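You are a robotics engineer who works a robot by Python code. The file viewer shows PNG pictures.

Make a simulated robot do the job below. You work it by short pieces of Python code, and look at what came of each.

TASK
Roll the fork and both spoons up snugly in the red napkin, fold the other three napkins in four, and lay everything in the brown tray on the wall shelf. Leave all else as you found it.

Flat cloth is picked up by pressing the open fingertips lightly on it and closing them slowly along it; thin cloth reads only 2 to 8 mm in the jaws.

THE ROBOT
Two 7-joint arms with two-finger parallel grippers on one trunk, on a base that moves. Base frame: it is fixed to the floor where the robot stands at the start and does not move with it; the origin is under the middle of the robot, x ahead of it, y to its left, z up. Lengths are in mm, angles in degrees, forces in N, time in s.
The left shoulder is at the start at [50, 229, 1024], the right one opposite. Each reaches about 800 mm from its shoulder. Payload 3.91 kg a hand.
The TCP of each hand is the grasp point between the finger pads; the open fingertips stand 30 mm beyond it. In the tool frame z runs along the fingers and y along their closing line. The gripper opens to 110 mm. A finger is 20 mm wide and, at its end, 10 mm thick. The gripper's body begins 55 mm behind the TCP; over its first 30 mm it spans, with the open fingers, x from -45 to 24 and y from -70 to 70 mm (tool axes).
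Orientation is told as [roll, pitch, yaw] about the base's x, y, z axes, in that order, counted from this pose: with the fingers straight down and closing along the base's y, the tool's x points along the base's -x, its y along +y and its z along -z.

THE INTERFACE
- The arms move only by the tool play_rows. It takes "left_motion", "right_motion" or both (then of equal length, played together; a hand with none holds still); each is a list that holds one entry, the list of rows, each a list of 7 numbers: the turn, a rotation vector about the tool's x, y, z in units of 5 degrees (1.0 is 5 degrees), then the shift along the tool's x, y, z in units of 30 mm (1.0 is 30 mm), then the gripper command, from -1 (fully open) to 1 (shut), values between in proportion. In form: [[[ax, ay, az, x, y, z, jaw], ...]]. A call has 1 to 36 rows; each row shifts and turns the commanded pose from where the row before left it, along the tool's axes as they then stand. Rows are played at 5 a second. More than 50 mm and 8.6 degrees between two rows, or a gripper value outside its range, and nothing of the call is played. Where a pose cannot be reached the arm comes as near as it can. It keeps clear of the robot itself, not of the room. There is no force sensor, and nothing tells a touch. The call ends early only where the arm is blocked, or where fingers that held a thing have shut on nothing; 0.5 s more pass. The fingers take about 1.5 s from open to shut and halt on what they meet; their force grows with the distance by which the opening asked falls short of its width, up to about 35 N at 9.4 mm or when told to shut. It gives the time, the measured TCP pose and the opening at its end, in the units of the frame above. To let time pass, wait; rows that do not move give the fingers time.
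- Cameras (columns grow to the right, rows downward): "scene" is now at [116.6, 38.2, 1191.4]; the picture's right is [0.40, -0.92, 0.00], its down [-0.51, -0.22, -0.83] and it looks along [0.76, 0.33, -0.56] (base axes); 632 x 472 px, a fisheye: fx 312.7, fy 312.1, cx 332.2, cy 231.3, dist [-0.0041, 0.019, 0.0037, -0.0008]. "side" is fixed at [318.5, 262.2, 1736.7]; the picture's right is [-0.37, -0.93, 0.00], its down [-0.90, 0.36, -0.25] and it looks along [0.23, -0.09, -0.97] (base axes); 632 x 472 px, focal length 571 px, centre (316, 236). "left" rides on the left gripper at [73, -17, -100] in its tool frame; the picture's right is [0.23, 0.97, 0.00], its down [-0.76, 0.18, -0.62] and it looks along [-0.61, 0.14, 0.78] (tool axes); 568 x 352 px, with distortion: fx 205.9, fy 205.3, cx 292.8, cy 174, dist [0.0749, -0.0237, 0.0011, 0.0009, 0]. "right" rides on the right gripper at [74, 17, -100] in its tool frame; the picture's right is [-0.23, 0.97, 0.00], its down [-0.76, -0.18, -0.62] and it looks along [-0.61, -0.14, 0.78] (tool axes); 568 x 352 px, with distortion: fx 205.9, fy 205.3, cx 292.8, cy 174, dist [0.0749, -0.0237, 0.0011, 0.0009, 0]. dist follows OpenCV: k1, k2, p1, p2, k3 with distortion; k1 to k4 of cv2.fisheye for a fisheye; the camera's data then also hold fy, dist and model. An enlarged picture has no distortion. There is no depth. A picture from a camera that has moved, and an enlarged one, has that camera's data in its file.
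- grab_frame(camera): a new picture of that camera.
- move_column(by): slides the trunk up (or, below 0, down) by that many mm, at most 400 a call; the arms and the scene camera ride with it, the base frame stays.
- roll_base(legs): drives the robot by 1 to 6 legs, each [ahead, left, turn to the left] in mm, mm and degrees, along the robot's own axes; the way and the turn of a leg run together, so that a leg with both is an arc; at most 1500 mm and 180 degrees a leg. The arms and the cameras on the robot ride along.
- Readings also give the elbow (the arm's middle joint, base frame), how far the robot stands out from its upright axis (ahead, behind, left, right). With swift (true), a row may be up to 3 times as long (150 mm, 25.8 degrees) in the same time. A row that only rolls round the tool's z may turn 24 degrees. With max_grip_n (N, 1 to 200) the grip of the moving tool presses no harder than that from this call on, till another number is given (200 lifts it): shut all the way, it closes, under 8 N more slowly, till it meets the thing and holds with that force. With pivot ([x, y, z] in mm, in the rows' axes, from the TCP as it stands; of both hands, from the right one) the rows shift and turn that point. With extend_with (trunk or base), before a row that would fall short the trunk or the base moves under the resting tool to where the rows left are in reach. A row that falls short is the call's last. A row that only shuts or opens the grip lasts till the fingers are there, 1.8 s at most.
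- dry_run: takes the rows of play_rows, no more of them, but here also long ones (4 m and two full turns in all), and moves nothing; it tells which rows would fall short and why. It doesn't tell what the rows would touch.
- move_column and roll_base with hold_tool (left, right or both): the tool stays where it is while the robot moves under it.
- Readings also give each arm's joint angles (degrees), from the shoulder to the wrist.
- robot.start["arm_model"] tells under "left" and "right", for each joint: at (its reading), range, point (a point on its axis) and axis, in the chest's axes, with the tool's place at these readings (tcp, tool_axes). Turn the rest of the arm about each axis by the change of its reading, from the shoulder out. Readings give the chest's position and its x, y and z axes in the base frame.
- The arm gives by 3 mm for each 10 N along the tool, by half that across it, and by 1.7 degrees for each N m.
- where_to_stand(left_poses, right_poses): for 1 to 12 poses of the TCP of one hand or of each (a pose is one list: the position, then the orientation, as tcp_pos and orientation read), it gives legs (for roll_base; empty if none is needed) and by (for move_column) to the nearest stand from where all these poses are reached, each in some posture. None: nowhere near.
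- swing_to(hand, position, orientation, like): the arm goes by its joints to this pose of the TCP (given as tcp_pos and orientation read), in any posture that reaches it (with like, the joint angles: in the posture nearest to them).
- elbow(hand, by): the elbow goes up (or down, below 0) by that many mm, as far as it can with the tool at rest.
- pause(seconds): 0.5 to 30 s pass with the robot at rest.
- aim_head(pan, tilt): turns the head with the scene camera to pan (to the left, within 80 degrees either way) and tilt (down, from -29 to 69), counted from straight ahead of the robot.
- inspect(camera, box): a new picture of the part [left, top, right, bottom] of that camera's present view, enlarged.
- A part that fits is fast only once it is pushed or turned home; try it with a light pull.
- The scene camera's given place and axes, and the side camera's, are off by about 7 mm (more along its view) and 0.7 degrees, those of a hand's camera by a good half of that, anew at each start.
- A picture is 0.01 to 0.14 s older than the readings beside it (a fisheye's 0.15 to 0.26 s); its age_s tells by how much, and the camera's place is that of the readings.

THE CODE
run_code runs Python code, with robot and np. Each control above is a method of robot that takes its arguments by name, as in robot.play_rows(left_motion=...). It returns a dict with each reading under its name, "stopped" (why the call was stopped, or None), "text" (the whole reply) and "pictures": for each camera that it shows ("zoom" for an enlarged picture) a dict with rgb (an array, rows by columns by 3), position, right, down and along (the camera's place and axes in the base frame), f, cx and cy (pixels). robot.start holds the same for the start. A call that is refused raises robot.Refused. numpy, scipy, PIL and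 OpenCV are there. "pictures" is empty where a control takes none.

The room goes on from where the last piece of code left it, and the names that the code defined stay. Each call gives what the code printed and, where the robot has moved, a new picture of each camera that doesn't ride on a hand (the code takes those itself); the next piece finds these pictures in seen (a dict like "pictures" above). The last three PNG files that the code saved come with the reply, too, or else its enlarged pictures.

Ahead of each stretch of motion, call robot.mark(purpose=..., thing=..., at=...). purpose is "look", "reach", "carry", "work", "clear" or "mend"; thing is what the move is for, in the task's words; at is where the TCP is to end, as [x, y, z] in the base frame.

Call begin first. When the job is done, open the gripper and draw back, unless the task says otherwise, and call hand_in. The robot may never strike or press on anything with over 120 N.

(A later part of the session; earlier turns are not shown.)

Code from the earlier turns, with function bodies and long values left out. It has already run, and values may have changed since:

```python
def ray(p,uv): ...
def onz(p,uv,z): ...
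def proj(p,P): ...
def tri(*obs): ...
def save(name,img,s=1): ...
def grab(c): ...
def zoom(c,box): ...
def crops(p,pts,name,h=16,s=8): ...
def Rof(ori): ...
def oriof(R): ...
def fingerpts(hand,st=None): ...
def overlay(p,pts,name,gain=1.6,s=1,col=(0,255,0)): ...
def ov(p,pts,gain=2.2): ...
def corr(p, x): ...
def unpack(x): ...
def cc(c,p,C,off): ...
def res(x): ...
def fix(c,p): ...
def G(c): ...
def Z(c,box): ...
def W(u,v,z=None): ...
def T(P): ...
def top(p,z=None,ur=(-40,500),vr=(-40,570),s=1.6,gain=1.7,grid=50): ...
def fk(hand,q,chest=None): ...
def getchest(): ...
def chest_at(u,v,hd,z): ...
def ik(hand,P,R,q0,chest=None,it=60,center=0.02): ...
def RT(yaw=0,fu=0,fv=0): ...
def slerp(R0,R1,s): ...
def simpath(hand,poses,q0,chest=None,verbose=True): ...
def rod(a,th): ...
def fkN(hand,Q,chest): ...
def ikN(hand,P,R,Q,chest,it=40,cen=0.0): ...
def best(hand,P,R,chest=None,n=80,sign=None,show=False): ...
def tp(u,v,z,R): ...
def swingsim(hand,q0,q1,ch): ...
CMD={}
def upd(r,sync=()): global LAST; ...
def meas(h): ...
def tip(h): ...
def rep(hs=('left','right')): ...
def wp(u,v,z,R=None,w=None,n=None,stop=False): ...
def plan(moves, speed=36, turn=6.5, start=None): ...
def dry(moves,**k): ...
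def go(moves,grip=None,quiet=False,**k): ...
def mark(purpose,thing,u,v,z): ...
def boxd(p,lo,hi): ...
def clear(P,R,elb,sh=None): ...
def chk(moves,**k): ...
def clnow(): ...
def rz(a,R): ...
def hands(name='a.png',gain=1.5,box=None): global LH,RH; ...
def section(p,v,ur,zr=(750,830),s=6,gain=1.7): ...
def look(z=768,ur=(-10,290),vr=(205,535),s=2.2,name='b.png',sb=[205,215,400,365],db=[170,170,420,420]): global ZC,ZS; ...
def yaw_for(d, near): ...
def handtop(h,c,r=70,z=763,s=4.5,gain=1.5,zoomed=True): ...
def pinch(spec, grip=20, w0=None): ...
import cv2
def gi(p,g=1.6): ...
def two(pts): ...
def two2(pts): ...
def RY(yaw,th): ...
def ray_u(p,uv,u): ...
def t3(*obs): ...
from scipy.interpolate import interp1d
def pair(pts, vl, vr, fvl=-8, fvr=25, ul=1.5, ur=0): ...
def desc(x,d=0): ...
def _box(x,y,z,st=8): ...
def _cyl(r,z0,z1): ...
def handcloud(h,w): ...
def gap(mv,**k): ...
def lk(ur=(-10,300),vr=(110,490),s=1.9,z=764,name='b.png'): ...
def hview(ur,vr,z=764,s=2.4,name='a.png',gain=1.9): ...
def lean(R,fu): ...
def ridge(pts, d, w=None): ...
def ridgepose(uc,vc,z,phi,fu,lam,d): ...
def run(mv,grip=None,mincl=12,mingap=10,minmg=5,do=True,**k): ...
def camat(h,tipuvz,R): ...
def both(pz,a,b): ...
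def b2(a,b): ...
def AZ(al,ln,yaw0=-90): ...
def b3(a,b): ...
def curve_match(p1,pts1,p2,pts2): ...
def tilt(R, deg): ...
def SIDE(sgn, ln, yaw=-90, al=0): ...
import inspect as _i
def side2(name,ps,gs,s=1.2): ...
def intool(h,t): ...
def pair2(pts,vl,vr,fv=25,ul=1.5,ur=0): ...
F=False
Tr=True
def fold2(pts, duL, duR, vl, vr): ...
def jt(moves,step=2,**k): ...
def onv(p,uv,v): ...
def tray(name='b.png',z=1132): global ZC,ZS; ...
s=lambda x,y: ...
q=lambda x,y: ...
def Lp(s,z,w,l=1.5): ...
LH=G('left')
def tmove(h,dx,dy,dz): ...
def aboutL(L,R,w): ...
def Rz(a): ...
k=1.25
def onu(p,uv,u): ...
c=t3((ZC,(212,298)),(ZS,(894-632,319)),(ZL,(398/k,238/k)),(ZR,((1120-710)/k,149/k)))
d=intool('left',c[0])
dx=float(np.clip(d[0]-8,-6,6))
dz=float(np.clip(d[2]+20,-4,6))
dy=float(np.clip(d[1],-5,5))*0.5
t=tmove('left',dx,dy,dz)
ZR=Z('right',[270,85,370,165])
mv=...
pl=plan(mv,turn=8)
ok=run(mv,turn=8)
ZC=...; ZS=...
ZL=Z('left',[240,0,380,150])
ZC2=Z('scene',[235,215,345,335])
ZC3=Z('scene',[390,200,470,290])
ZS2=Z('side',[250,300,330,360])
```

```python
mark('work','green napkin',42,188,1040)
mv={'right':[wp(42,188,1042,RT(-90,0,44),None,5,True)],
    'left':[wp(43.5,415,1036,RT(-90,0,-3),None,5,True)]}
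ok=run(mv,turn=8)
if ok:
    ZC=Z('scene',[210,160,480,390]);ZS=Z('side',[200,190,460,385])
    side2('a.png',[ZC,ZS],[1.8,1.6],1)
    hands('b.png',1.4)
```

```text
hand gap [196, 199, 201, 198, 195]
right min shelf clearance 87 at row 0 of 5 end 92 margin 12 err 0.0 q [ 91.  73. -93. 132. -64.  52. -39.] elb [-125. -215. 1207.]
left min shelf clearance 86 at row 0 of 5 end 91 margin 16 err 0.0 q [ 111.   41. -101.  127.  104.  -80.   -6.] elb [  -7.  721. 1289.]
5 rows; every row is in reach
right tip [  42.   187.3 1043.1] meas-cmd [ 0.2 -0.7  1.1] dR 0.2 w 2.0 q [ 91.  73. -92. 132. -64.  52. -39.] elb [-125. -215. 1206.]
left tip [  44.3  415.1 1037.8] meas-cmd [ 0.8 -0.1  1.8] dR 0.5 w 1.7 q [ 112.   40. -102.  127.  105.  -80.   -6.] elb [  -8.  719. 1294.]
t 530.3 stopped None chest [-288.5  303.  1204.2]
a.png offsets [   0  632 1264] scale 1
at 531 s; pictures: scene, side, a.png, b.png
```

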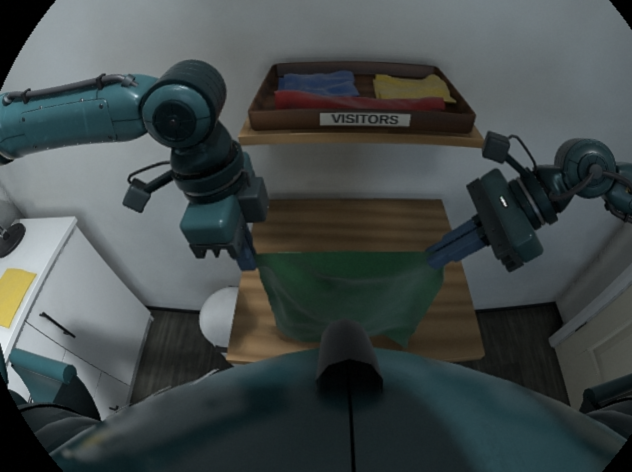

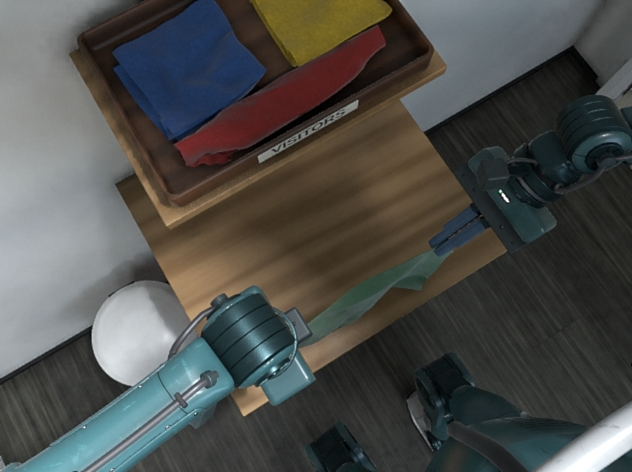

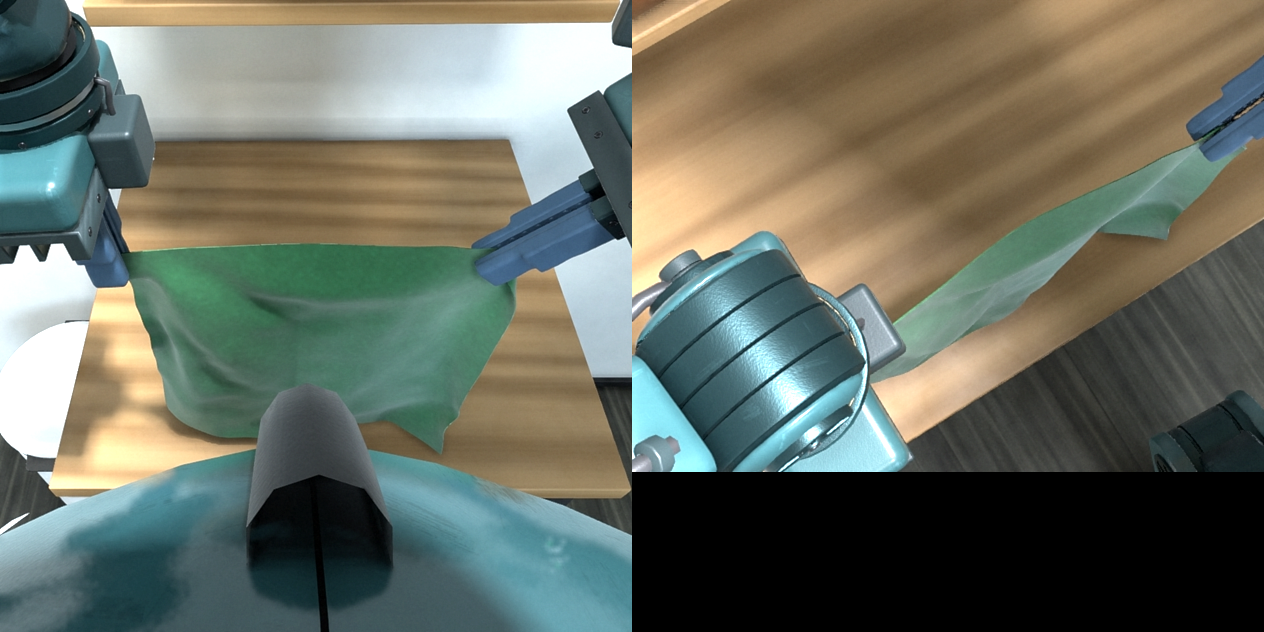

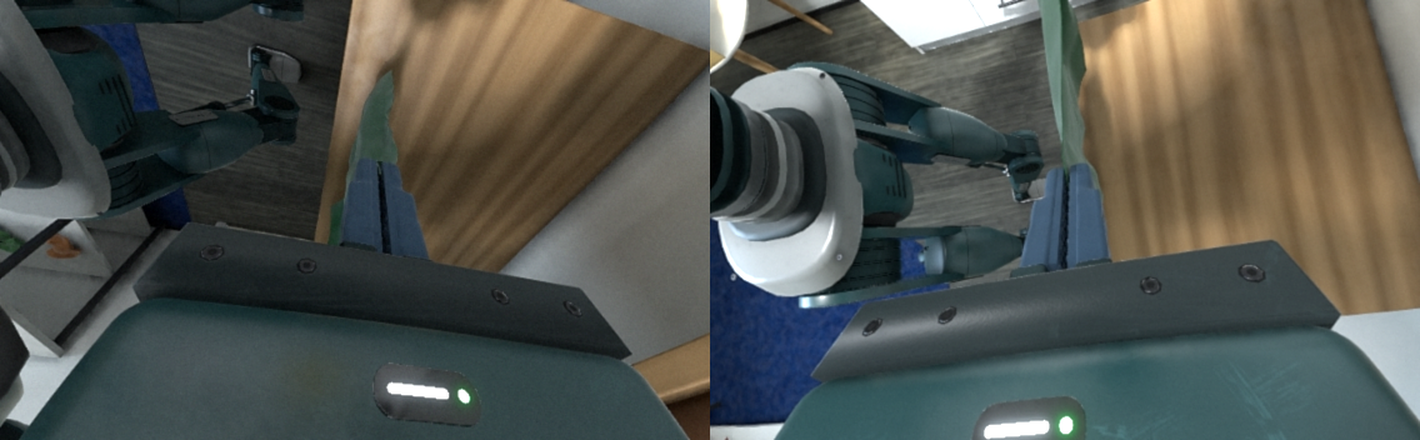

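```python
print('br',t3((ZC,(442,454)),(ZS,(1167-632,239))))
ZL=Z('left',[250,30,350,130]);ZC2=Z('scene',[255,290,345,360])
side2('a.png',[ZL,ZC2],[2.0,2.0],1.2)
for z in (790,800,810,820): print(z,T(onz(LH,(391/1.25,71/1.25),z)).round())
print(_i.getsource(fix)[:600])
```

```text
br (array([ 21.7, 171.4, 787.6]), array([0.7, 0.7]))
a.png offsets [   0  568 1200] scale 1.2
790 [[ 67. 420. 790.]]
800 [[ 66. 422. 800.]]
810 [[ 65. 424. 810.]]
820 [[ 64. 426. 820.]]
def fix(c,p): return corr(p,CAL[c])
at 531 s; pictures: a.png
```

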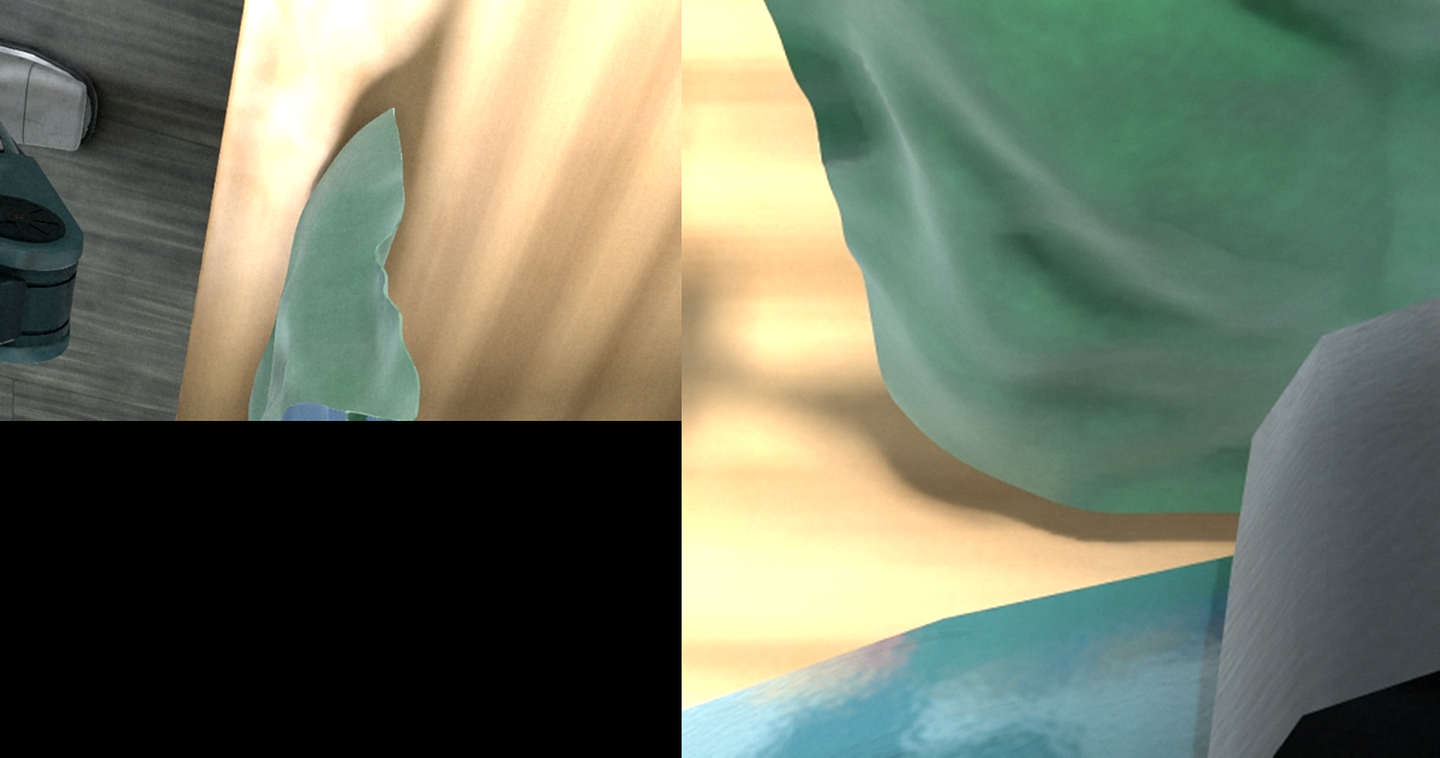

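```python
ZC3=Z('scene',[410,235,470,300]);ZS3=Z('side',[410,225,470,270]);ZR=Z('right',[250,90,330,170])
side2('a.png',[ZC3,ZS3],[2.2,1.9],1.1);save('b.png',gi(ZR,2.0),1.6)
cs=[(129,253),(170,250),(220,246),(270,244),(320,244),(370,245),(420,246),(470,247)]
ds=[(894-632,323),(930-632,294),(970-632,262),(1010-632,231),(1050-632,208),(1100-632,188),(1150-632,165),(1195-632,143)]
c2=interp1d(np.arange(len(ds)),np.array(ds,float),axis=0)(np.linspace(0,len(ds)-1,400))
pts=np.array([T(min((tri((ZC,a),(ZS,q_)) for q_ in c2),key=lambda r:np.max(r[1]))[0]) for a in cs]).reshape(-1,3)
print(pts.round(0), np.linalg.norm(np.diff(pts,axis=0),axis=1).sum(), np.linalg.norm(pts[0]-pts[-1]))
```

```text
a.png offsets [   0  632 1264] scale 1.1
[[  38.  385. 1074.]
 [  45.  375. 1059.]
 [  49.  348. 1056.]
 [  53.  318. 1053.]
 [  55.  288. 1050.]
 [  51.  258. 1055.]
 [  46.  229. 1059.]
 [  43.  201. 1062.]] 196.29265283829235 185.2700596524302
at 531 s; pictures: a.png, b.png
```

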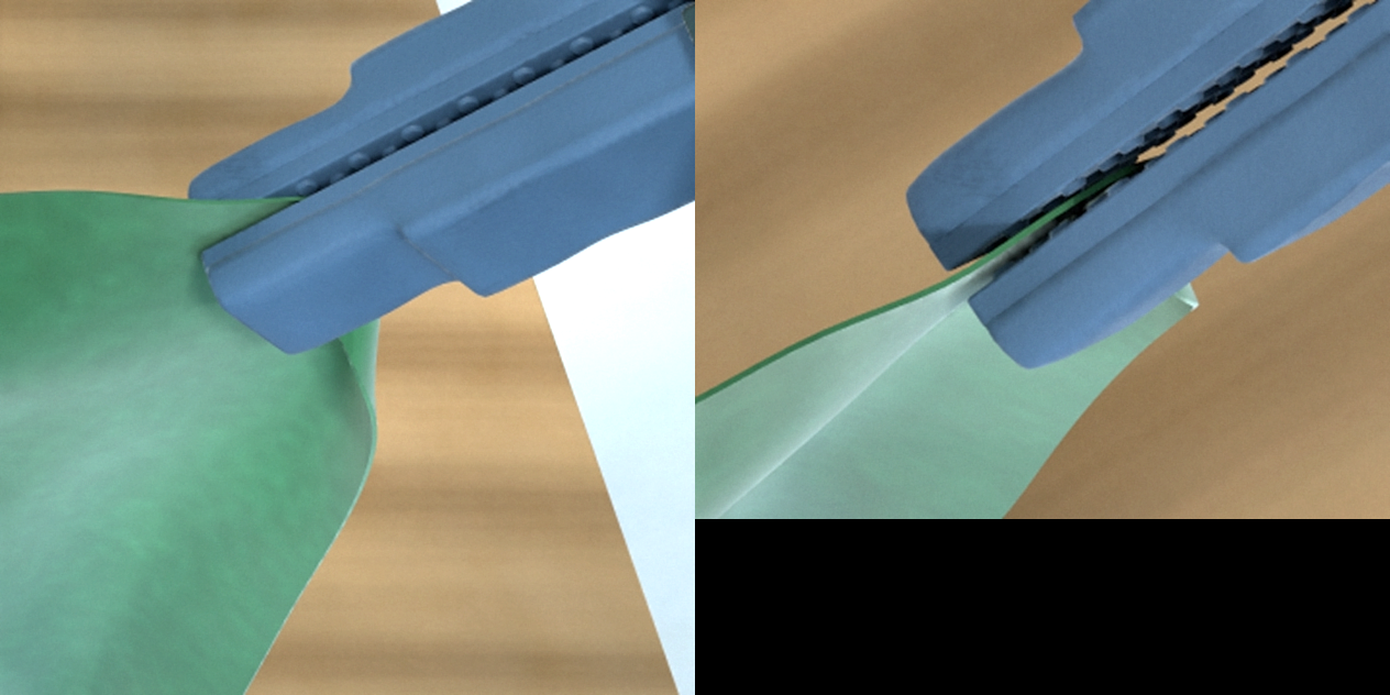

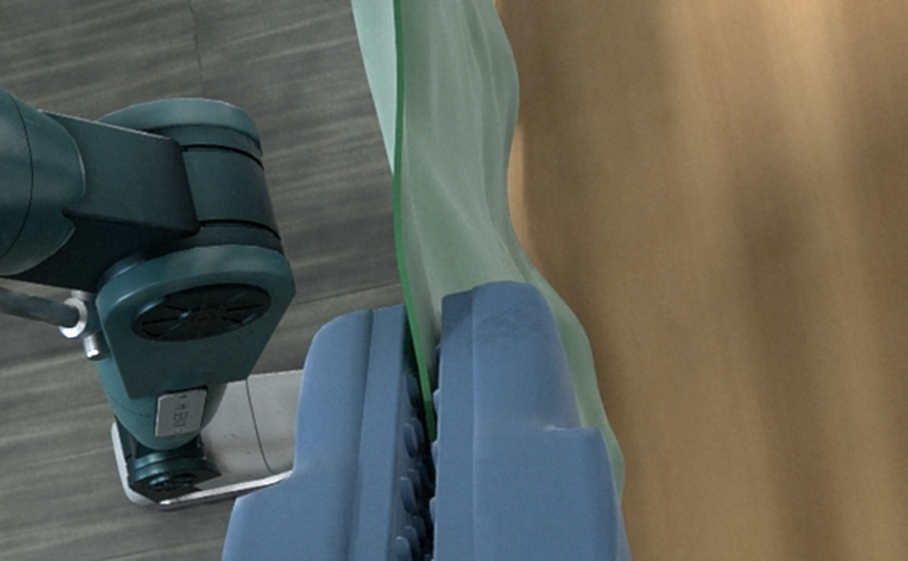

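```python
def pair3(pts,vl,vr):
    # (u,z,fu,fvl,fvr,n,stop)
    return {'left':[wp(u+1.5,vl,z-3,RT(-90,fu,fl),None,n,st) for (u,z,fu,fl,fr,n,st) in pts],
            'right':[wp(u,vr,z,RT(-90,fu,fr),None,n,st) for (u,z,fu,fl,fr,n,st) in pts]}
mark('work','green napkin',243,187,883)
mv=pair3([(42,1017,1,-3,44,2,F),(74,1005,5,-3,43,2,F),(111,985,11,-3,42,2,F),(151,949,17,-4,40,2,F),(200,906,23,-5,38,3,F),(243,883,26,-6,36,3,Tr)],415,187)
ok=run(mv,do=False);jt(mv,2)
```

```text
hand gap [196, 197, 197, 197, 196, 194, 193, 192, 191, 190, 189, 188, 186, 186]
left min shelf clearance 19 at row 13 of 14 end 19 margin 15 err 0.0 q [  91.   33. -115.  101.   58.  -53.   -9.] elb [  31.  686. 1199.]
right min shelf clearance 28 at row 13 of 14 end 28 margin 11 err 0.0 q [  75.   50. -100.   97.  -91.   28.  -56.] elb [ -29. -148. 1146.]
14 rows; every row is in reach
left
   0 [  43.  415. 1025.] [ 111.   41. -103.  128.  103.  -78.   -6.] 16 91
   2 [  55.  415. 1008.] [ 109.   40. -105.  128.   98.  -76.   -5.] 16 83
   4 [ 93. 415. 993.] [ 107.   39. -107.  124.   90.  -74.   -6.] 20 55
   6 [133. 415. 965.] [ 104.   38. -110.  121.   79.  -69.   -6.] 23 34
   8 [170. 415. 930.] [  99.   37. -113.  116.   69.  -63.   -5.] 28 41
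   10 [202. 415. 903.] [  95.   35. -115.  110.   62.  -59.   -5.] 32 45
   12 [237. 415. 884.] [  91.   33. -115.  103.   59.  -54.   -8.] 32 23
   13 [244. 415. 880.] [  91.   33. -115.  101.   58.  -53.   -9.] 32 19
right
   0 [  42.  187. 1030.] [ 89.  73. -93. 133. -66.  50. -40.] 11 92
   2 [  54.  187. 1011.] [ 87.  72. -95. 131. -70.  48. -42.] 13 85
   4 [ 92. 187. 996.] [ 86.  68. -95. 126. -74.  45. -45.] 18 57
   6 [131. 187. 968.] [ 83.  64. -97. 120. -81.  40. -47.] 24 43
   8 [168. 187. 933.] [ 80.  60. -99. 114. -88.  34. -49.] 30 54
   10 [200. 187. 906.] [  77.   55. -100.  107.  -91.   30.  -52.] 37 41
   12 [235. 187. 887.] [  76.   51. -100.   99.  -91.   29.  -55.] 45 29
   13 [243. 187. 883.] [  75.   50. -100.   97.  -91.   28.  -56.] 47 28
at 531 s; pictures: scene, side
```

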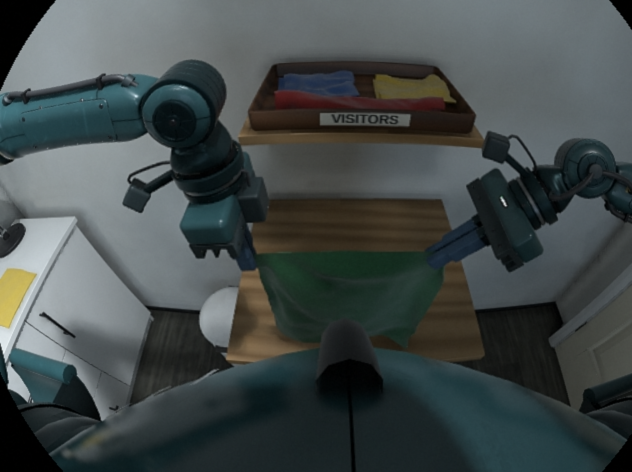

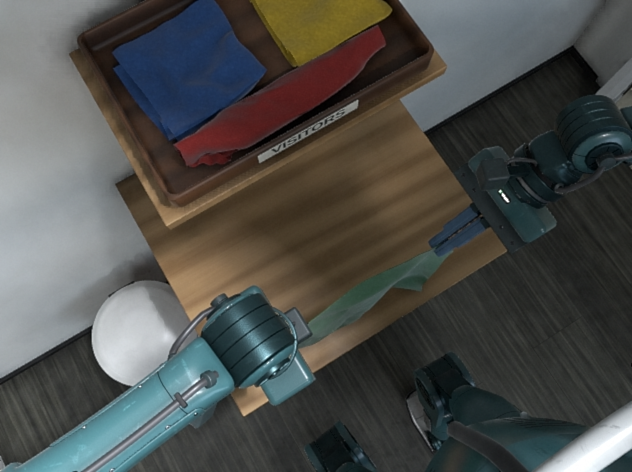

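```python
mv=pair3([(42,1017,1,-3,44,2,F),(74,1005,5,-3,43,2,F),(111,985,12,-3,42,2,F),(151,949,20,-4,40,3,Tr)],415,187)
ok=run(mv)
if ok:
    look(z=764,ur=(0,220),vr=(130,470),s=2.1,sb=[230,230,440,380],db=[220,190,450,375])
    hands('a.png',1.5)
```

```text
hand gap [196, 197, 197, 197, 196, 194, 193, 193, 192]
left min shelf clearance 36 at row 7 of 9 end 37 margin 15 err 0.0 q [ 101.   38. -113.  121.   69.  -66.   -2.] elb [  13.  709. 1246.]
right min shelf clearance 44 at row 6 of 9 end 49 margin 11 err 0.0 q [ 81.  63. -99. 119. -90.  35. -47.] elb [ -79. -191. 1177.]
9 rows; every row is in reach
left tip [152.7 415.6 948.4] meas-cmd [0.3 0.4 2.5] dR 0.4 w 1.7 q [ 102.   38. -113.  120.   69.  -66.   -2.] elb [  13.  708. 1249.]
right tip [149.6 187.2 950.1] meas-cmd [-1.2  0.1  1.1] dR 0.3 w 2.0 q [  82.   63. -100.  119.  -89.   34.  -48.] elb [ -78. -191. 1180.]
t 533.5 stopped None chest [-288.8  303.2 1205. ]
at 534 s; pictures: scene, side, b.png, a.png
```

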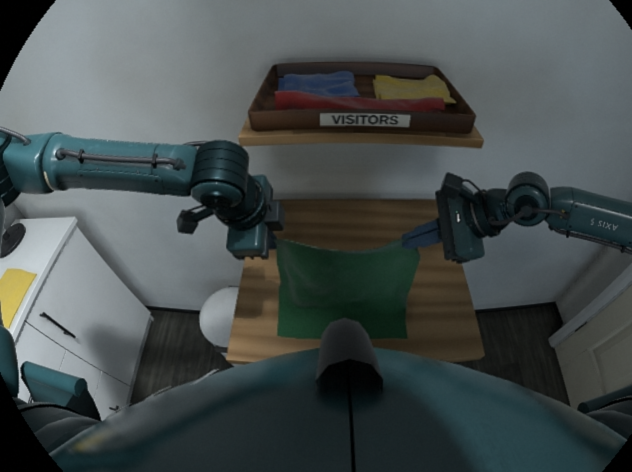

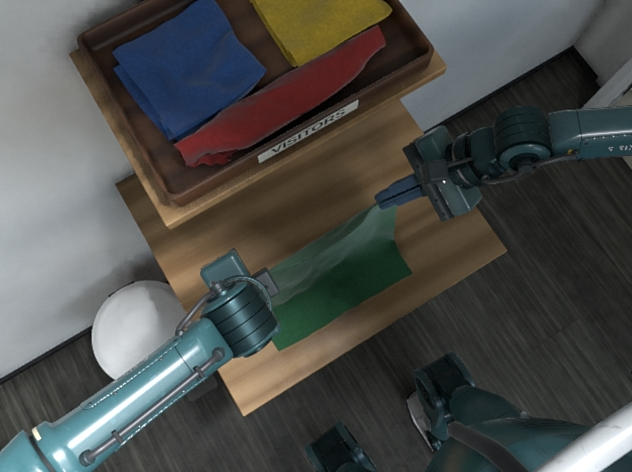

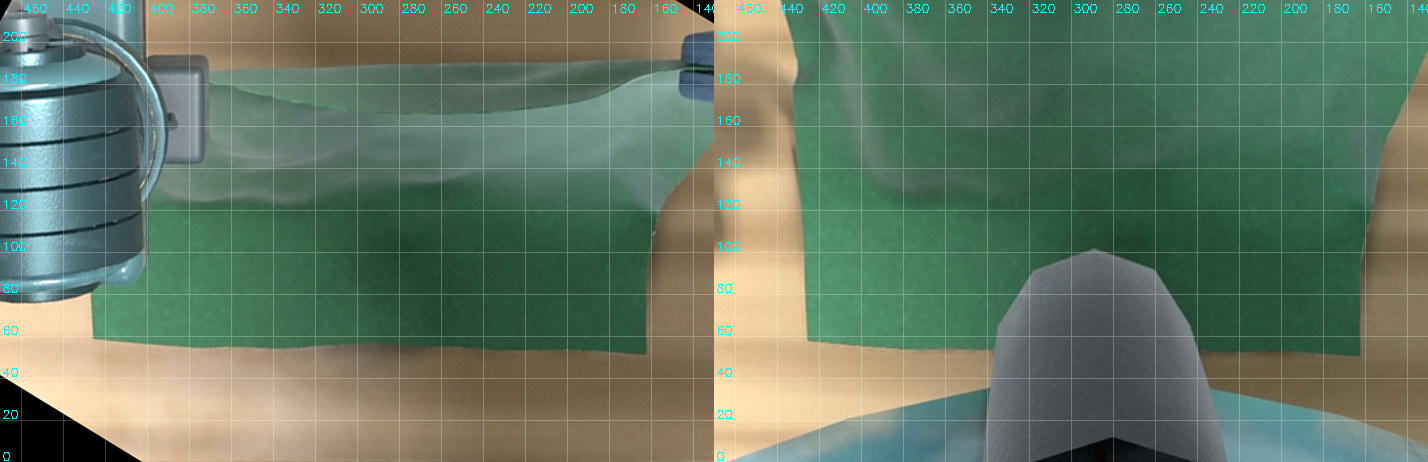

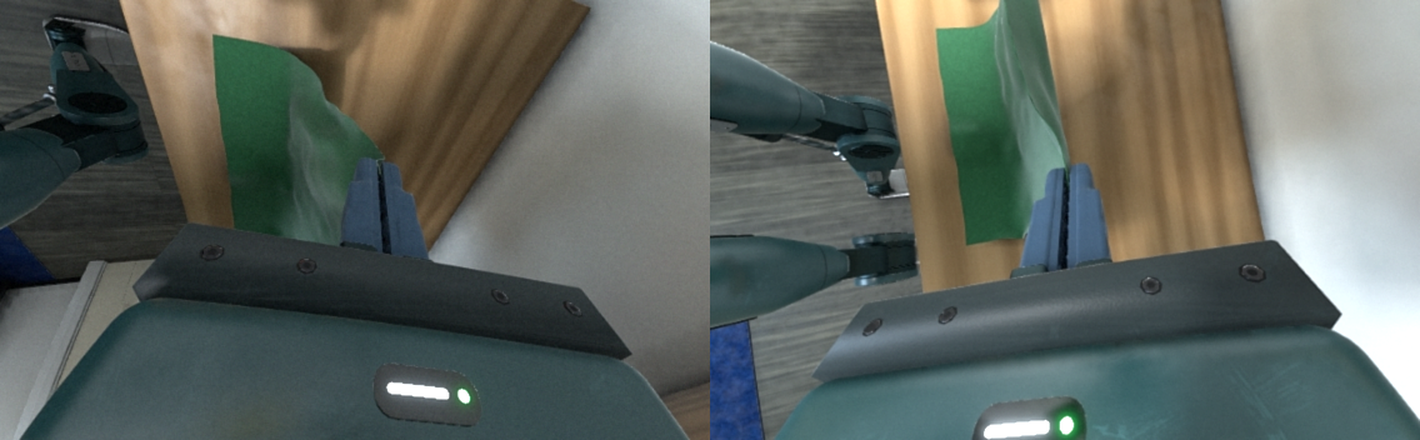

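```python
mark('work','green napkin',90,188,783)
def LR(u,z,du,fuL,fvL,dyL,fuR,fvR,dyR,vl,vr,n,st):
    return wp(u+du,vl,z-1.5,RT(-90-dyL,fuL,fvL),None,n,st),wp(u,vr,z+.5,RT(-90+dyR,fuR,fvR),None,n,st)
rows=[LR(196,907,3,27,-5,0,25,38,0,415,187,2,F),
      LR(232,882,5,31,-6,0,28,36,0,415,187,3,Tr),
      LR(188,882,5,26,-8,6,25,34,6,415,187,3,F),
      LR(143,847,6,24,-11,18,23,31,18,415,187.5,3,F),
      LR(109,807,7,22,-14,31,22,27,33,414.5,188,3,F),
      LR(90,783,7,22,-16,40,22,25,44,414.5,188.5,3,Tr)]
mv={'left':[r_[0] for r_ in rows],'right':[r_[1] for r_ in rows]}
ok=run(mv)
if ok:
    look(z=766,ur=(0,260),vr=(120,480),s=2.0,sb=[230,230,440,380],db=[220,190,450,375])
    hands('a.png',1.5)
```

```text
hand gap [191, 189, 188, 186, 186, 185, 184, 181, 179, 176, 174, 172, 171, 171, 170, 165, 163]
left min shelf clearance 44 at row 4 of 17 end 182 margin 20 err 0.0 q [  80.   40. -127.  118.   27.  -44.  -23.] elb [   1.  721. 1150.]
right min shelf clearance 41 at row 4 of 17 end 188 margin 14 err 0.0 q [  63.   53. -110.  118. -150.   37.  -46.] elb [ -59. -160. 1108.]
17 rows; every row is in reach
left tip [ 96.8 416.3 783.4] meas-cmd [-0.1  1.6  2. ] dR 0.5 w 1.7 q [  80.   41. -127.  118.   28.  -45.  -24.] elb [  -1.  723. 1150.]
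right tip [ 88.2 189.5 784.7] meas-cmd [-1.6  0.9  1.2] dR 0.3 w 2.0 q [  64.   53. -110.  119. -150.   37.  -46.] elb [ -58. -160. 1110.]
t 538.0 stopped None chest [-288.7  303.1 1205.4]
at 538 s; pictures: scene, side, b.png, a.png
```

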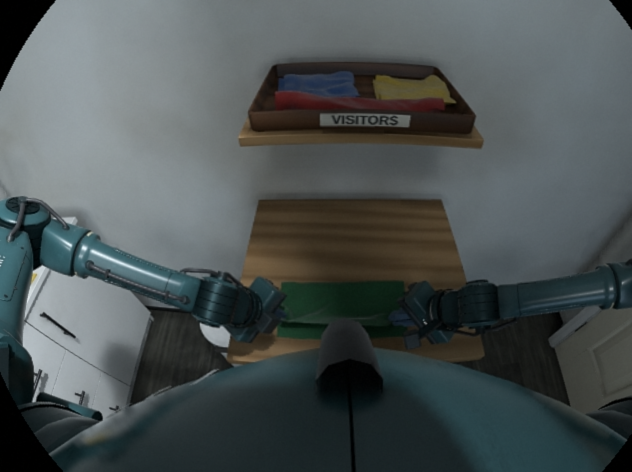

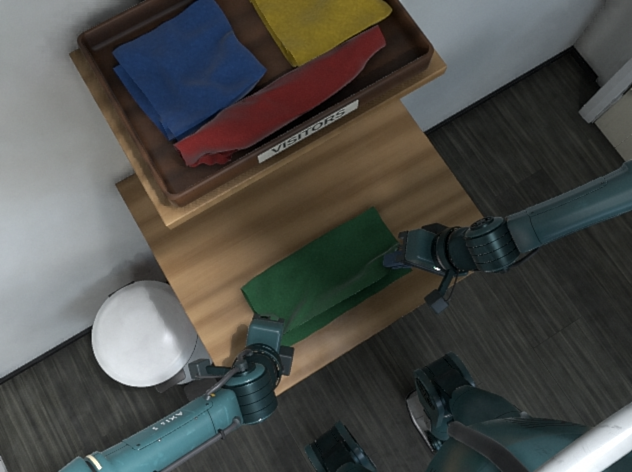

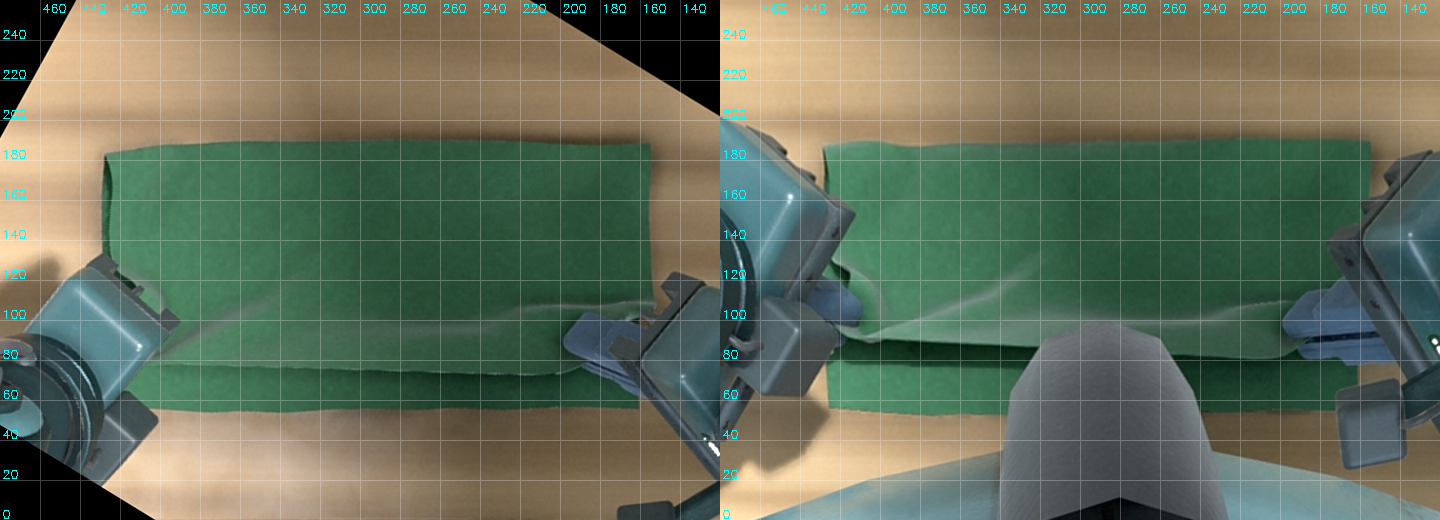

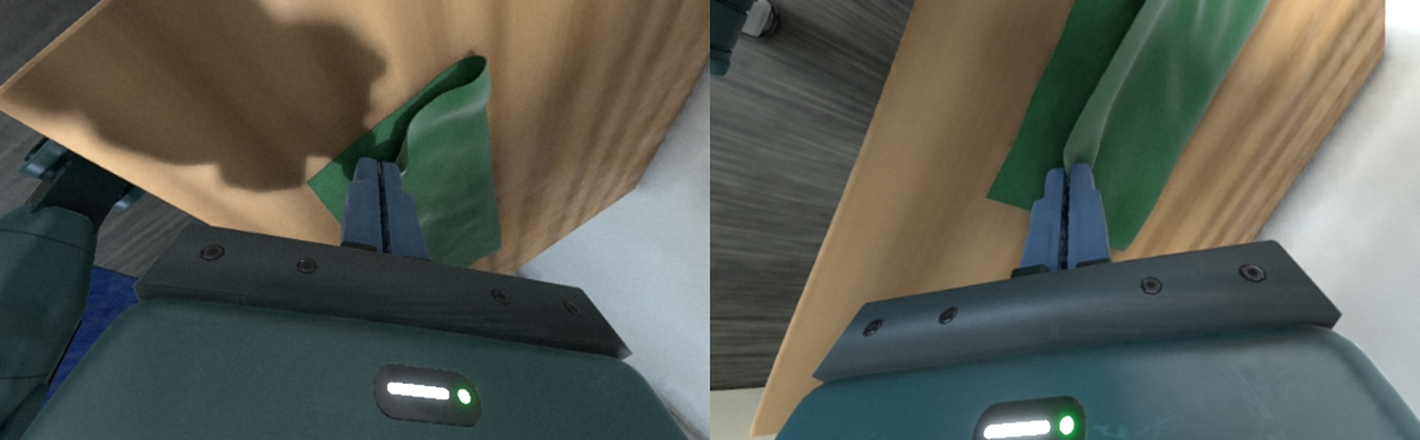

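```python
cS=T(np.array(ZS['position']));cC=T(np.array(ZC['position']));print(cS.round(),cC.round())
def uz(us,uc,z0=766):
    a=(us-cS[0])/(z0-cS[2]);b=(uc-cC[0])/(z0-cC[2])
    dz=(uc-us)/(a-b);return round(us+a*dz,1),round(z0+dz,1)
for v,us,uc in ((380,77.5,89),(345,76,87),(240,73,82),(210,72.5,81)): print(v,uz(us,uc))
print('fold',uz(189,188),uz(190,190))
ZL=Z('left',[230,20,420,170]);ZR=Z('right',[200,40,400,210]);side2('a.png',[ZL,ZR],[2.0,2.0],1.25)
```

```text
[ -16.  400. 1728.] [-180.  307. 1353.]
380 (np.float64(74.4), np.float64(797.8))
345 (np.float64(73.1), np.float64(796.6))
240 (np.float64(70.7), np.float64(791.4))
210 (np.float64(70.3), np.float64(790.0))
fold (np.float64(189.5), np.float64(763.6)) (np.float64(190.0), np.float64(766.0))
a.png offsets [   0  568 1136] scale 1.25
at 538 s; pictures: a.png
```

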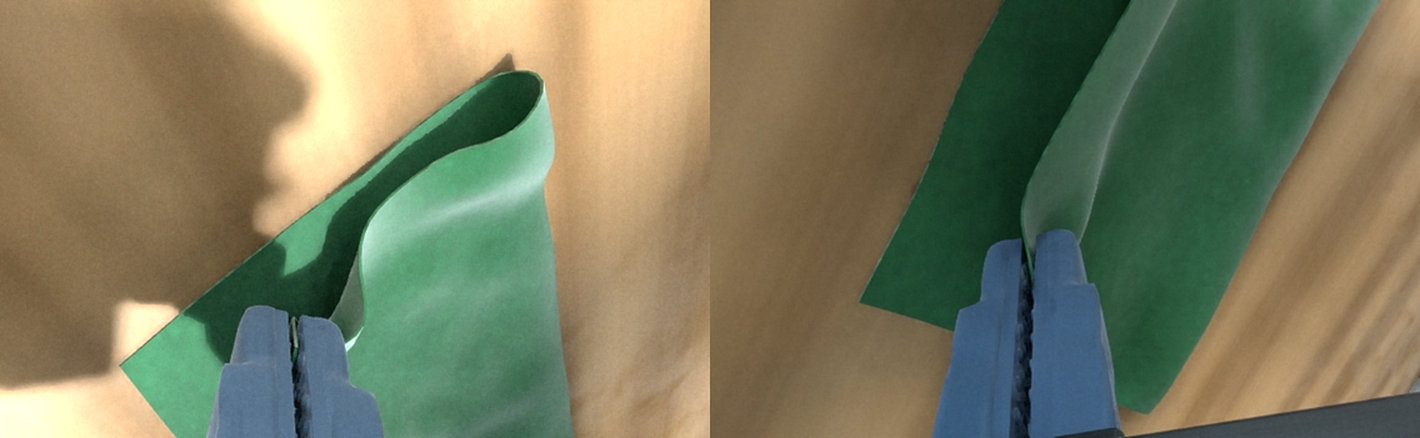

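```python
RL=CMD['left'][1];RR=CMD['right'][1]
mark('clear','green napkin',160,190,850)
mv={'left':[wp(96,414.8,774,RL,0,2,True),wp(95.5,415.3,776,RL,18,2,True),wp(83,427,803,RL,30,2),wp(55,410,835,RT(-48,5,-11),40,10)],
    'right':[wp(89.5,188.5,776,RR,0,2,True),wp(89,188,778,RR,18,2,True),wp(77,175,806,RR,30,2),wp(155,190,850,RT(-122,6,12),40,10)]}
ok=run(mv,turn=8)
if ok:
    look(z=766,ur=(0,260),vr=(120,480),s=2.0,sb=[230,230,440,380],db=[220,190,450,375])
    hands('a.png',1.5)
```

```text
hand gap [163, 163, 163, 164, 176, 188, 188, 188, 183, 172, 162, 155, 152, 148, 147, 151, 158, 161, 157, 154, 153]
left min shelf clearance 134 at row 20 of 21 end 134 margin 17 err 0.0 q [  70.   45. -101.  123.   61.  -66.   35.] elb [ -22.  738. 1122.]
right min shelf clearance 38 at row 20 of 21 end 38 margin 13 err 0.0 q [  68.   42.  -88.  105. -110.   69.    6.] elb [ -10. -116. 1113.]
21 rows; every row is in reach
left tip [ 55.  411.8 837.2] meas-cmd [0.1 1.6 2.3] dR 0.6 w 38.9 q [  73.   45. -103.  123.   62.  -65.   36.] elb [ -18.  737. 1131.]
right tip [153.1 190.5 851.2] meas-cmd [-1.8  0.4  1.2] dR 0.4 w 39.4 q [  71.   42.  -92.  105. -108.   66.    7.] elb [  -7. -116. 1125.]
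t 542.6 stopped None chest [-288.9  303.  1205.4]
at 543 s; pictures: scene, side, b.png, a.png
```

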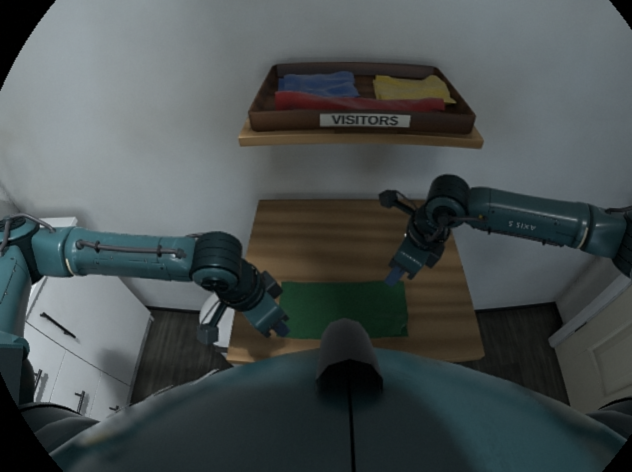

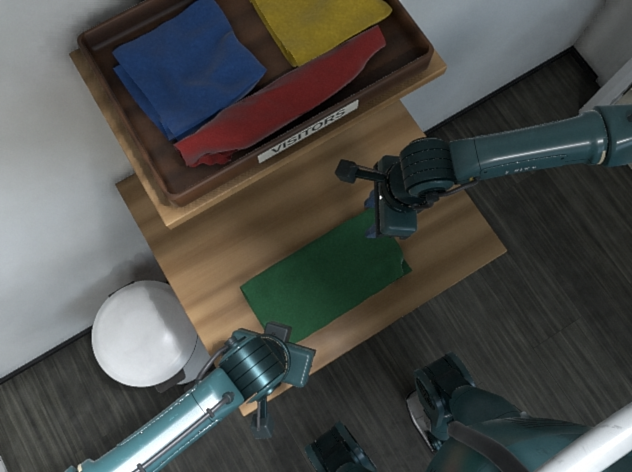

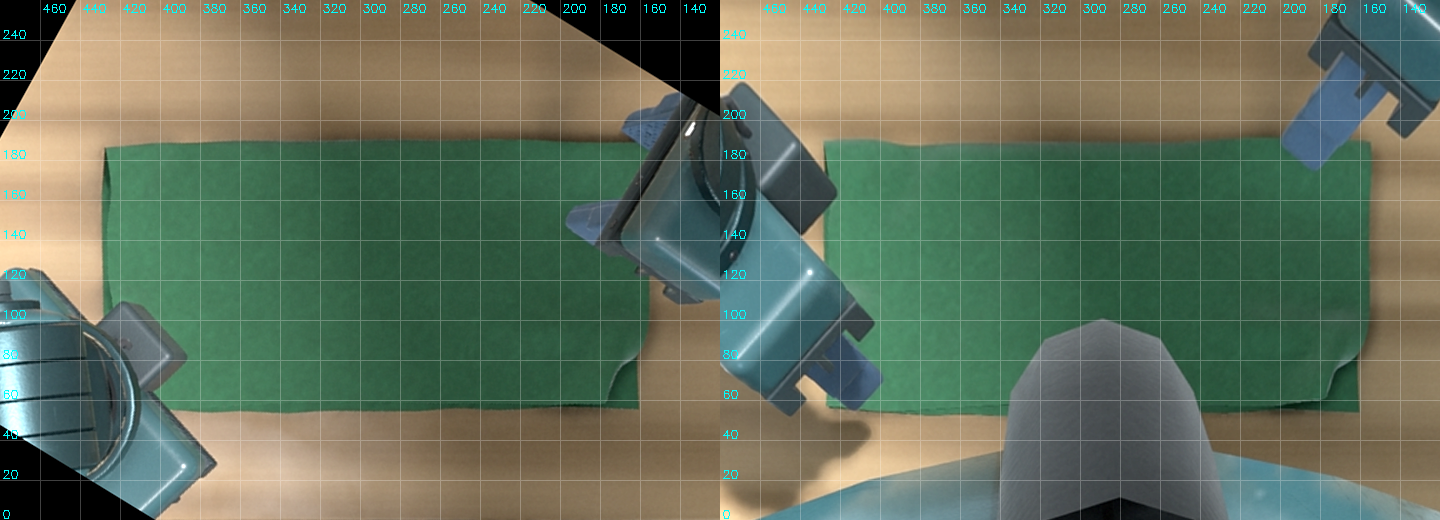

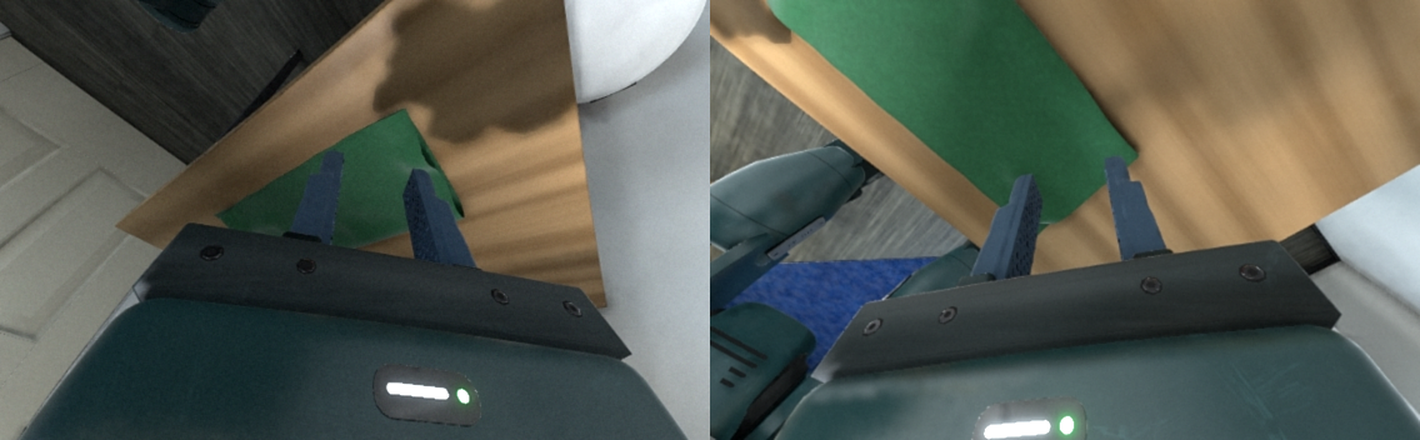

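```python
ZC3=Z('scene',[385,312,420,345]);ZS3=Z('side',[385,245,425,285])
side2('a.png',[ZC3,ZS3],[2.6,2.4],1.1)
ZS4=Z('side',[310,275,400,345])
save('b.png',top(ZS4,z=764,ur=(35,85),vr=(200,380),s=7,gain=2.2,grid=10))
```

```text
a.png offsets [   0  632 1264] scale 1.1
at 543 s; pictures: a.png, b.png
```

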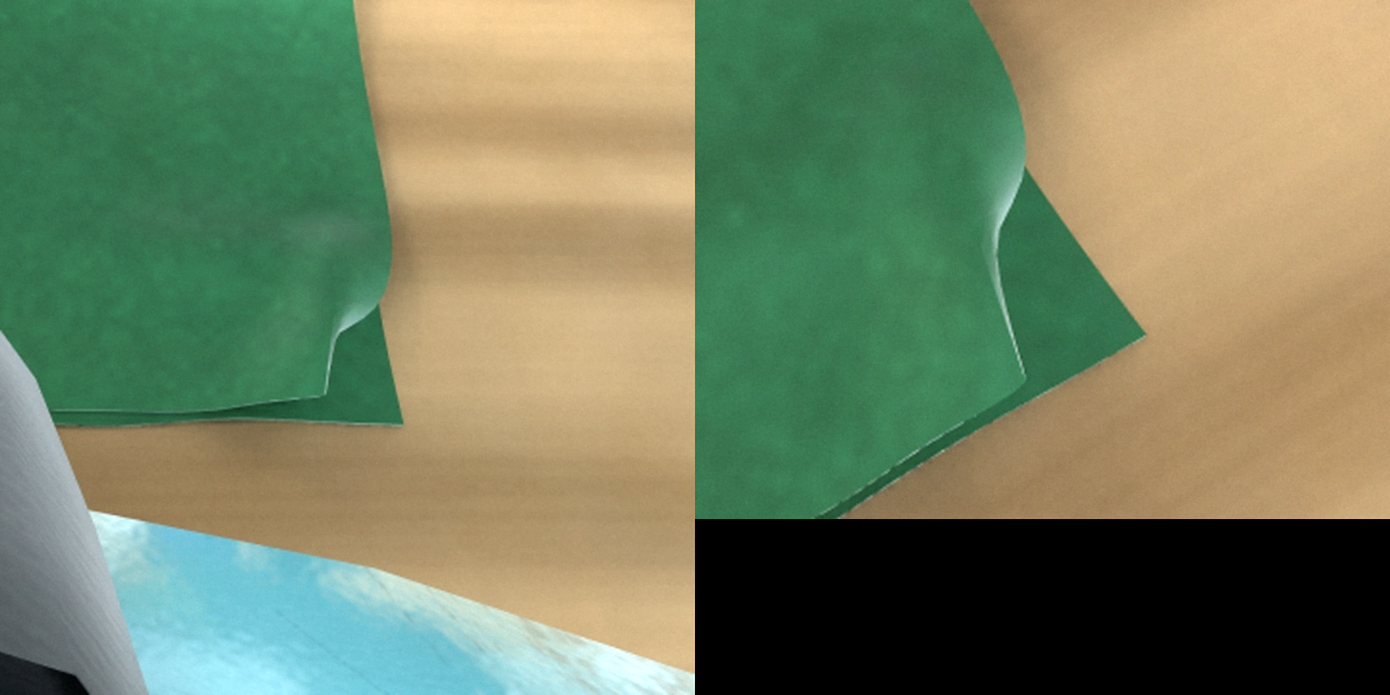

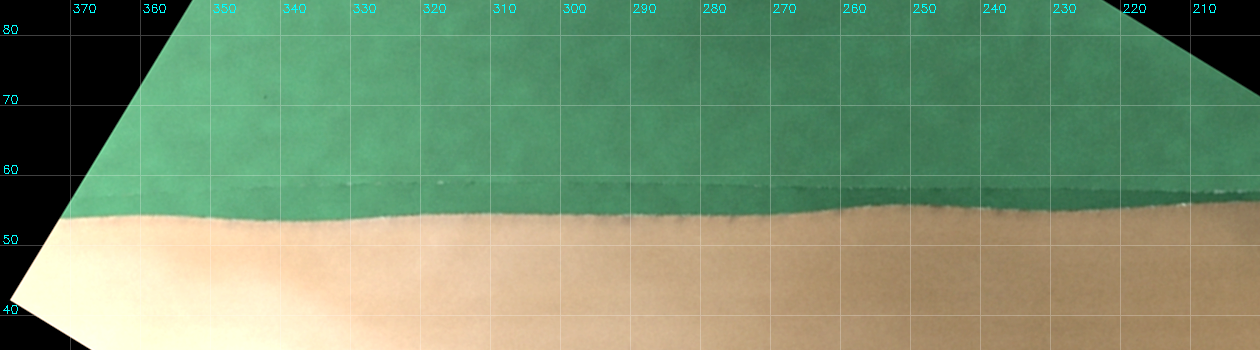

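```python
mark('reach','green napkin',174,296.3,762)
RLp=RT(0,-3,0);RRp=RT(-180,-2,0)
mv={'left':[wp(36,355,818,RT(-16,0,-4),38,5),wp(38,301,795,RLp,38,4),wp(40,300,788,RLp,38,3,True)],
    'right':[wp(172,252,825,RT(-160,1,4),38,5),wp(174,296.3,785,RRp,38,4),wp(174,296.3,762,RRp,38,3,True)]}
ok=run(mv,turn=8)
if ok:
    r=go({'right':[wp(174,296.3,761.7,RRp,14,4,True),wp(174,296.3,761.7,RRp,0,1)]},grip=25)
    ZL=Z('left',[200,100,400,200]);ZR=Z('right',[100,50,540,260])
    a=top(ZL,z=763,ur=(30,90),vr=(230,370),s=9,gain=2.4,grid=10)
    for f in T(fingerpts('left')): cv2.circle(a,(int((370-f[1])*9),int((90-f[0])*9)),3,(0,255,0),-1)
    save('a.png',a);save('c.png',gi(ZR,1.8),1.6)
    look(z=766,ur=(0,260),vr=(120,480),s=2.0,sb=[230,230,440,380],db=[220,190,450,375])
```

```text
hand gap [136, 118, 103, 87, 66, 53, 49, 40, 30, 28, 28, 27, 27]
left min shelf clearance 134 at row 8 of 13 end 136 margin 21 err 0.0 q [ 63.  15. -98. 100.  64. -81.  89.] elb [  30.  595. 1064.]
right min shelf clearance 22 at row 4 of 13 end 73 margin 32 err 0.0 q [  64.    9.  -93.   69. -111.   76.   64.] elb [  39.   46. 1068.]
13 rows; every row is in reach
left tip [ 39.9 301.9 789.5] meas-cmd [-0.   1.8  1.5] dR 0.3 w 38.9 q [ 63.  15. -98. 101.  65. -82.  89.] elb [  31.  596. 1064.]
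right tip [172.3 297.  764.3] meas-cmd [-1.6  0.7  2.3] dR 0.2 w 36.5 q [  64.    9.  -93.   70. -110.   76.   64.] elb [  40.   44. 1067.]
t 545.7 stopped None chest [-288.9  303.  1204.2]
right tip [172.3 297.7 765.2] meas-cmd [-1.7  1.3  3.5] dR 0.3 w 2.3 q [  64.    9.  -93.   70. -110.   76.   64.] elb [  40.   44. 1068.]
t 548.7 stopped None chest [-289.1  303.  1204.1]
at 549 s; pictures: scene, side, a.png, c.png, b.png
```

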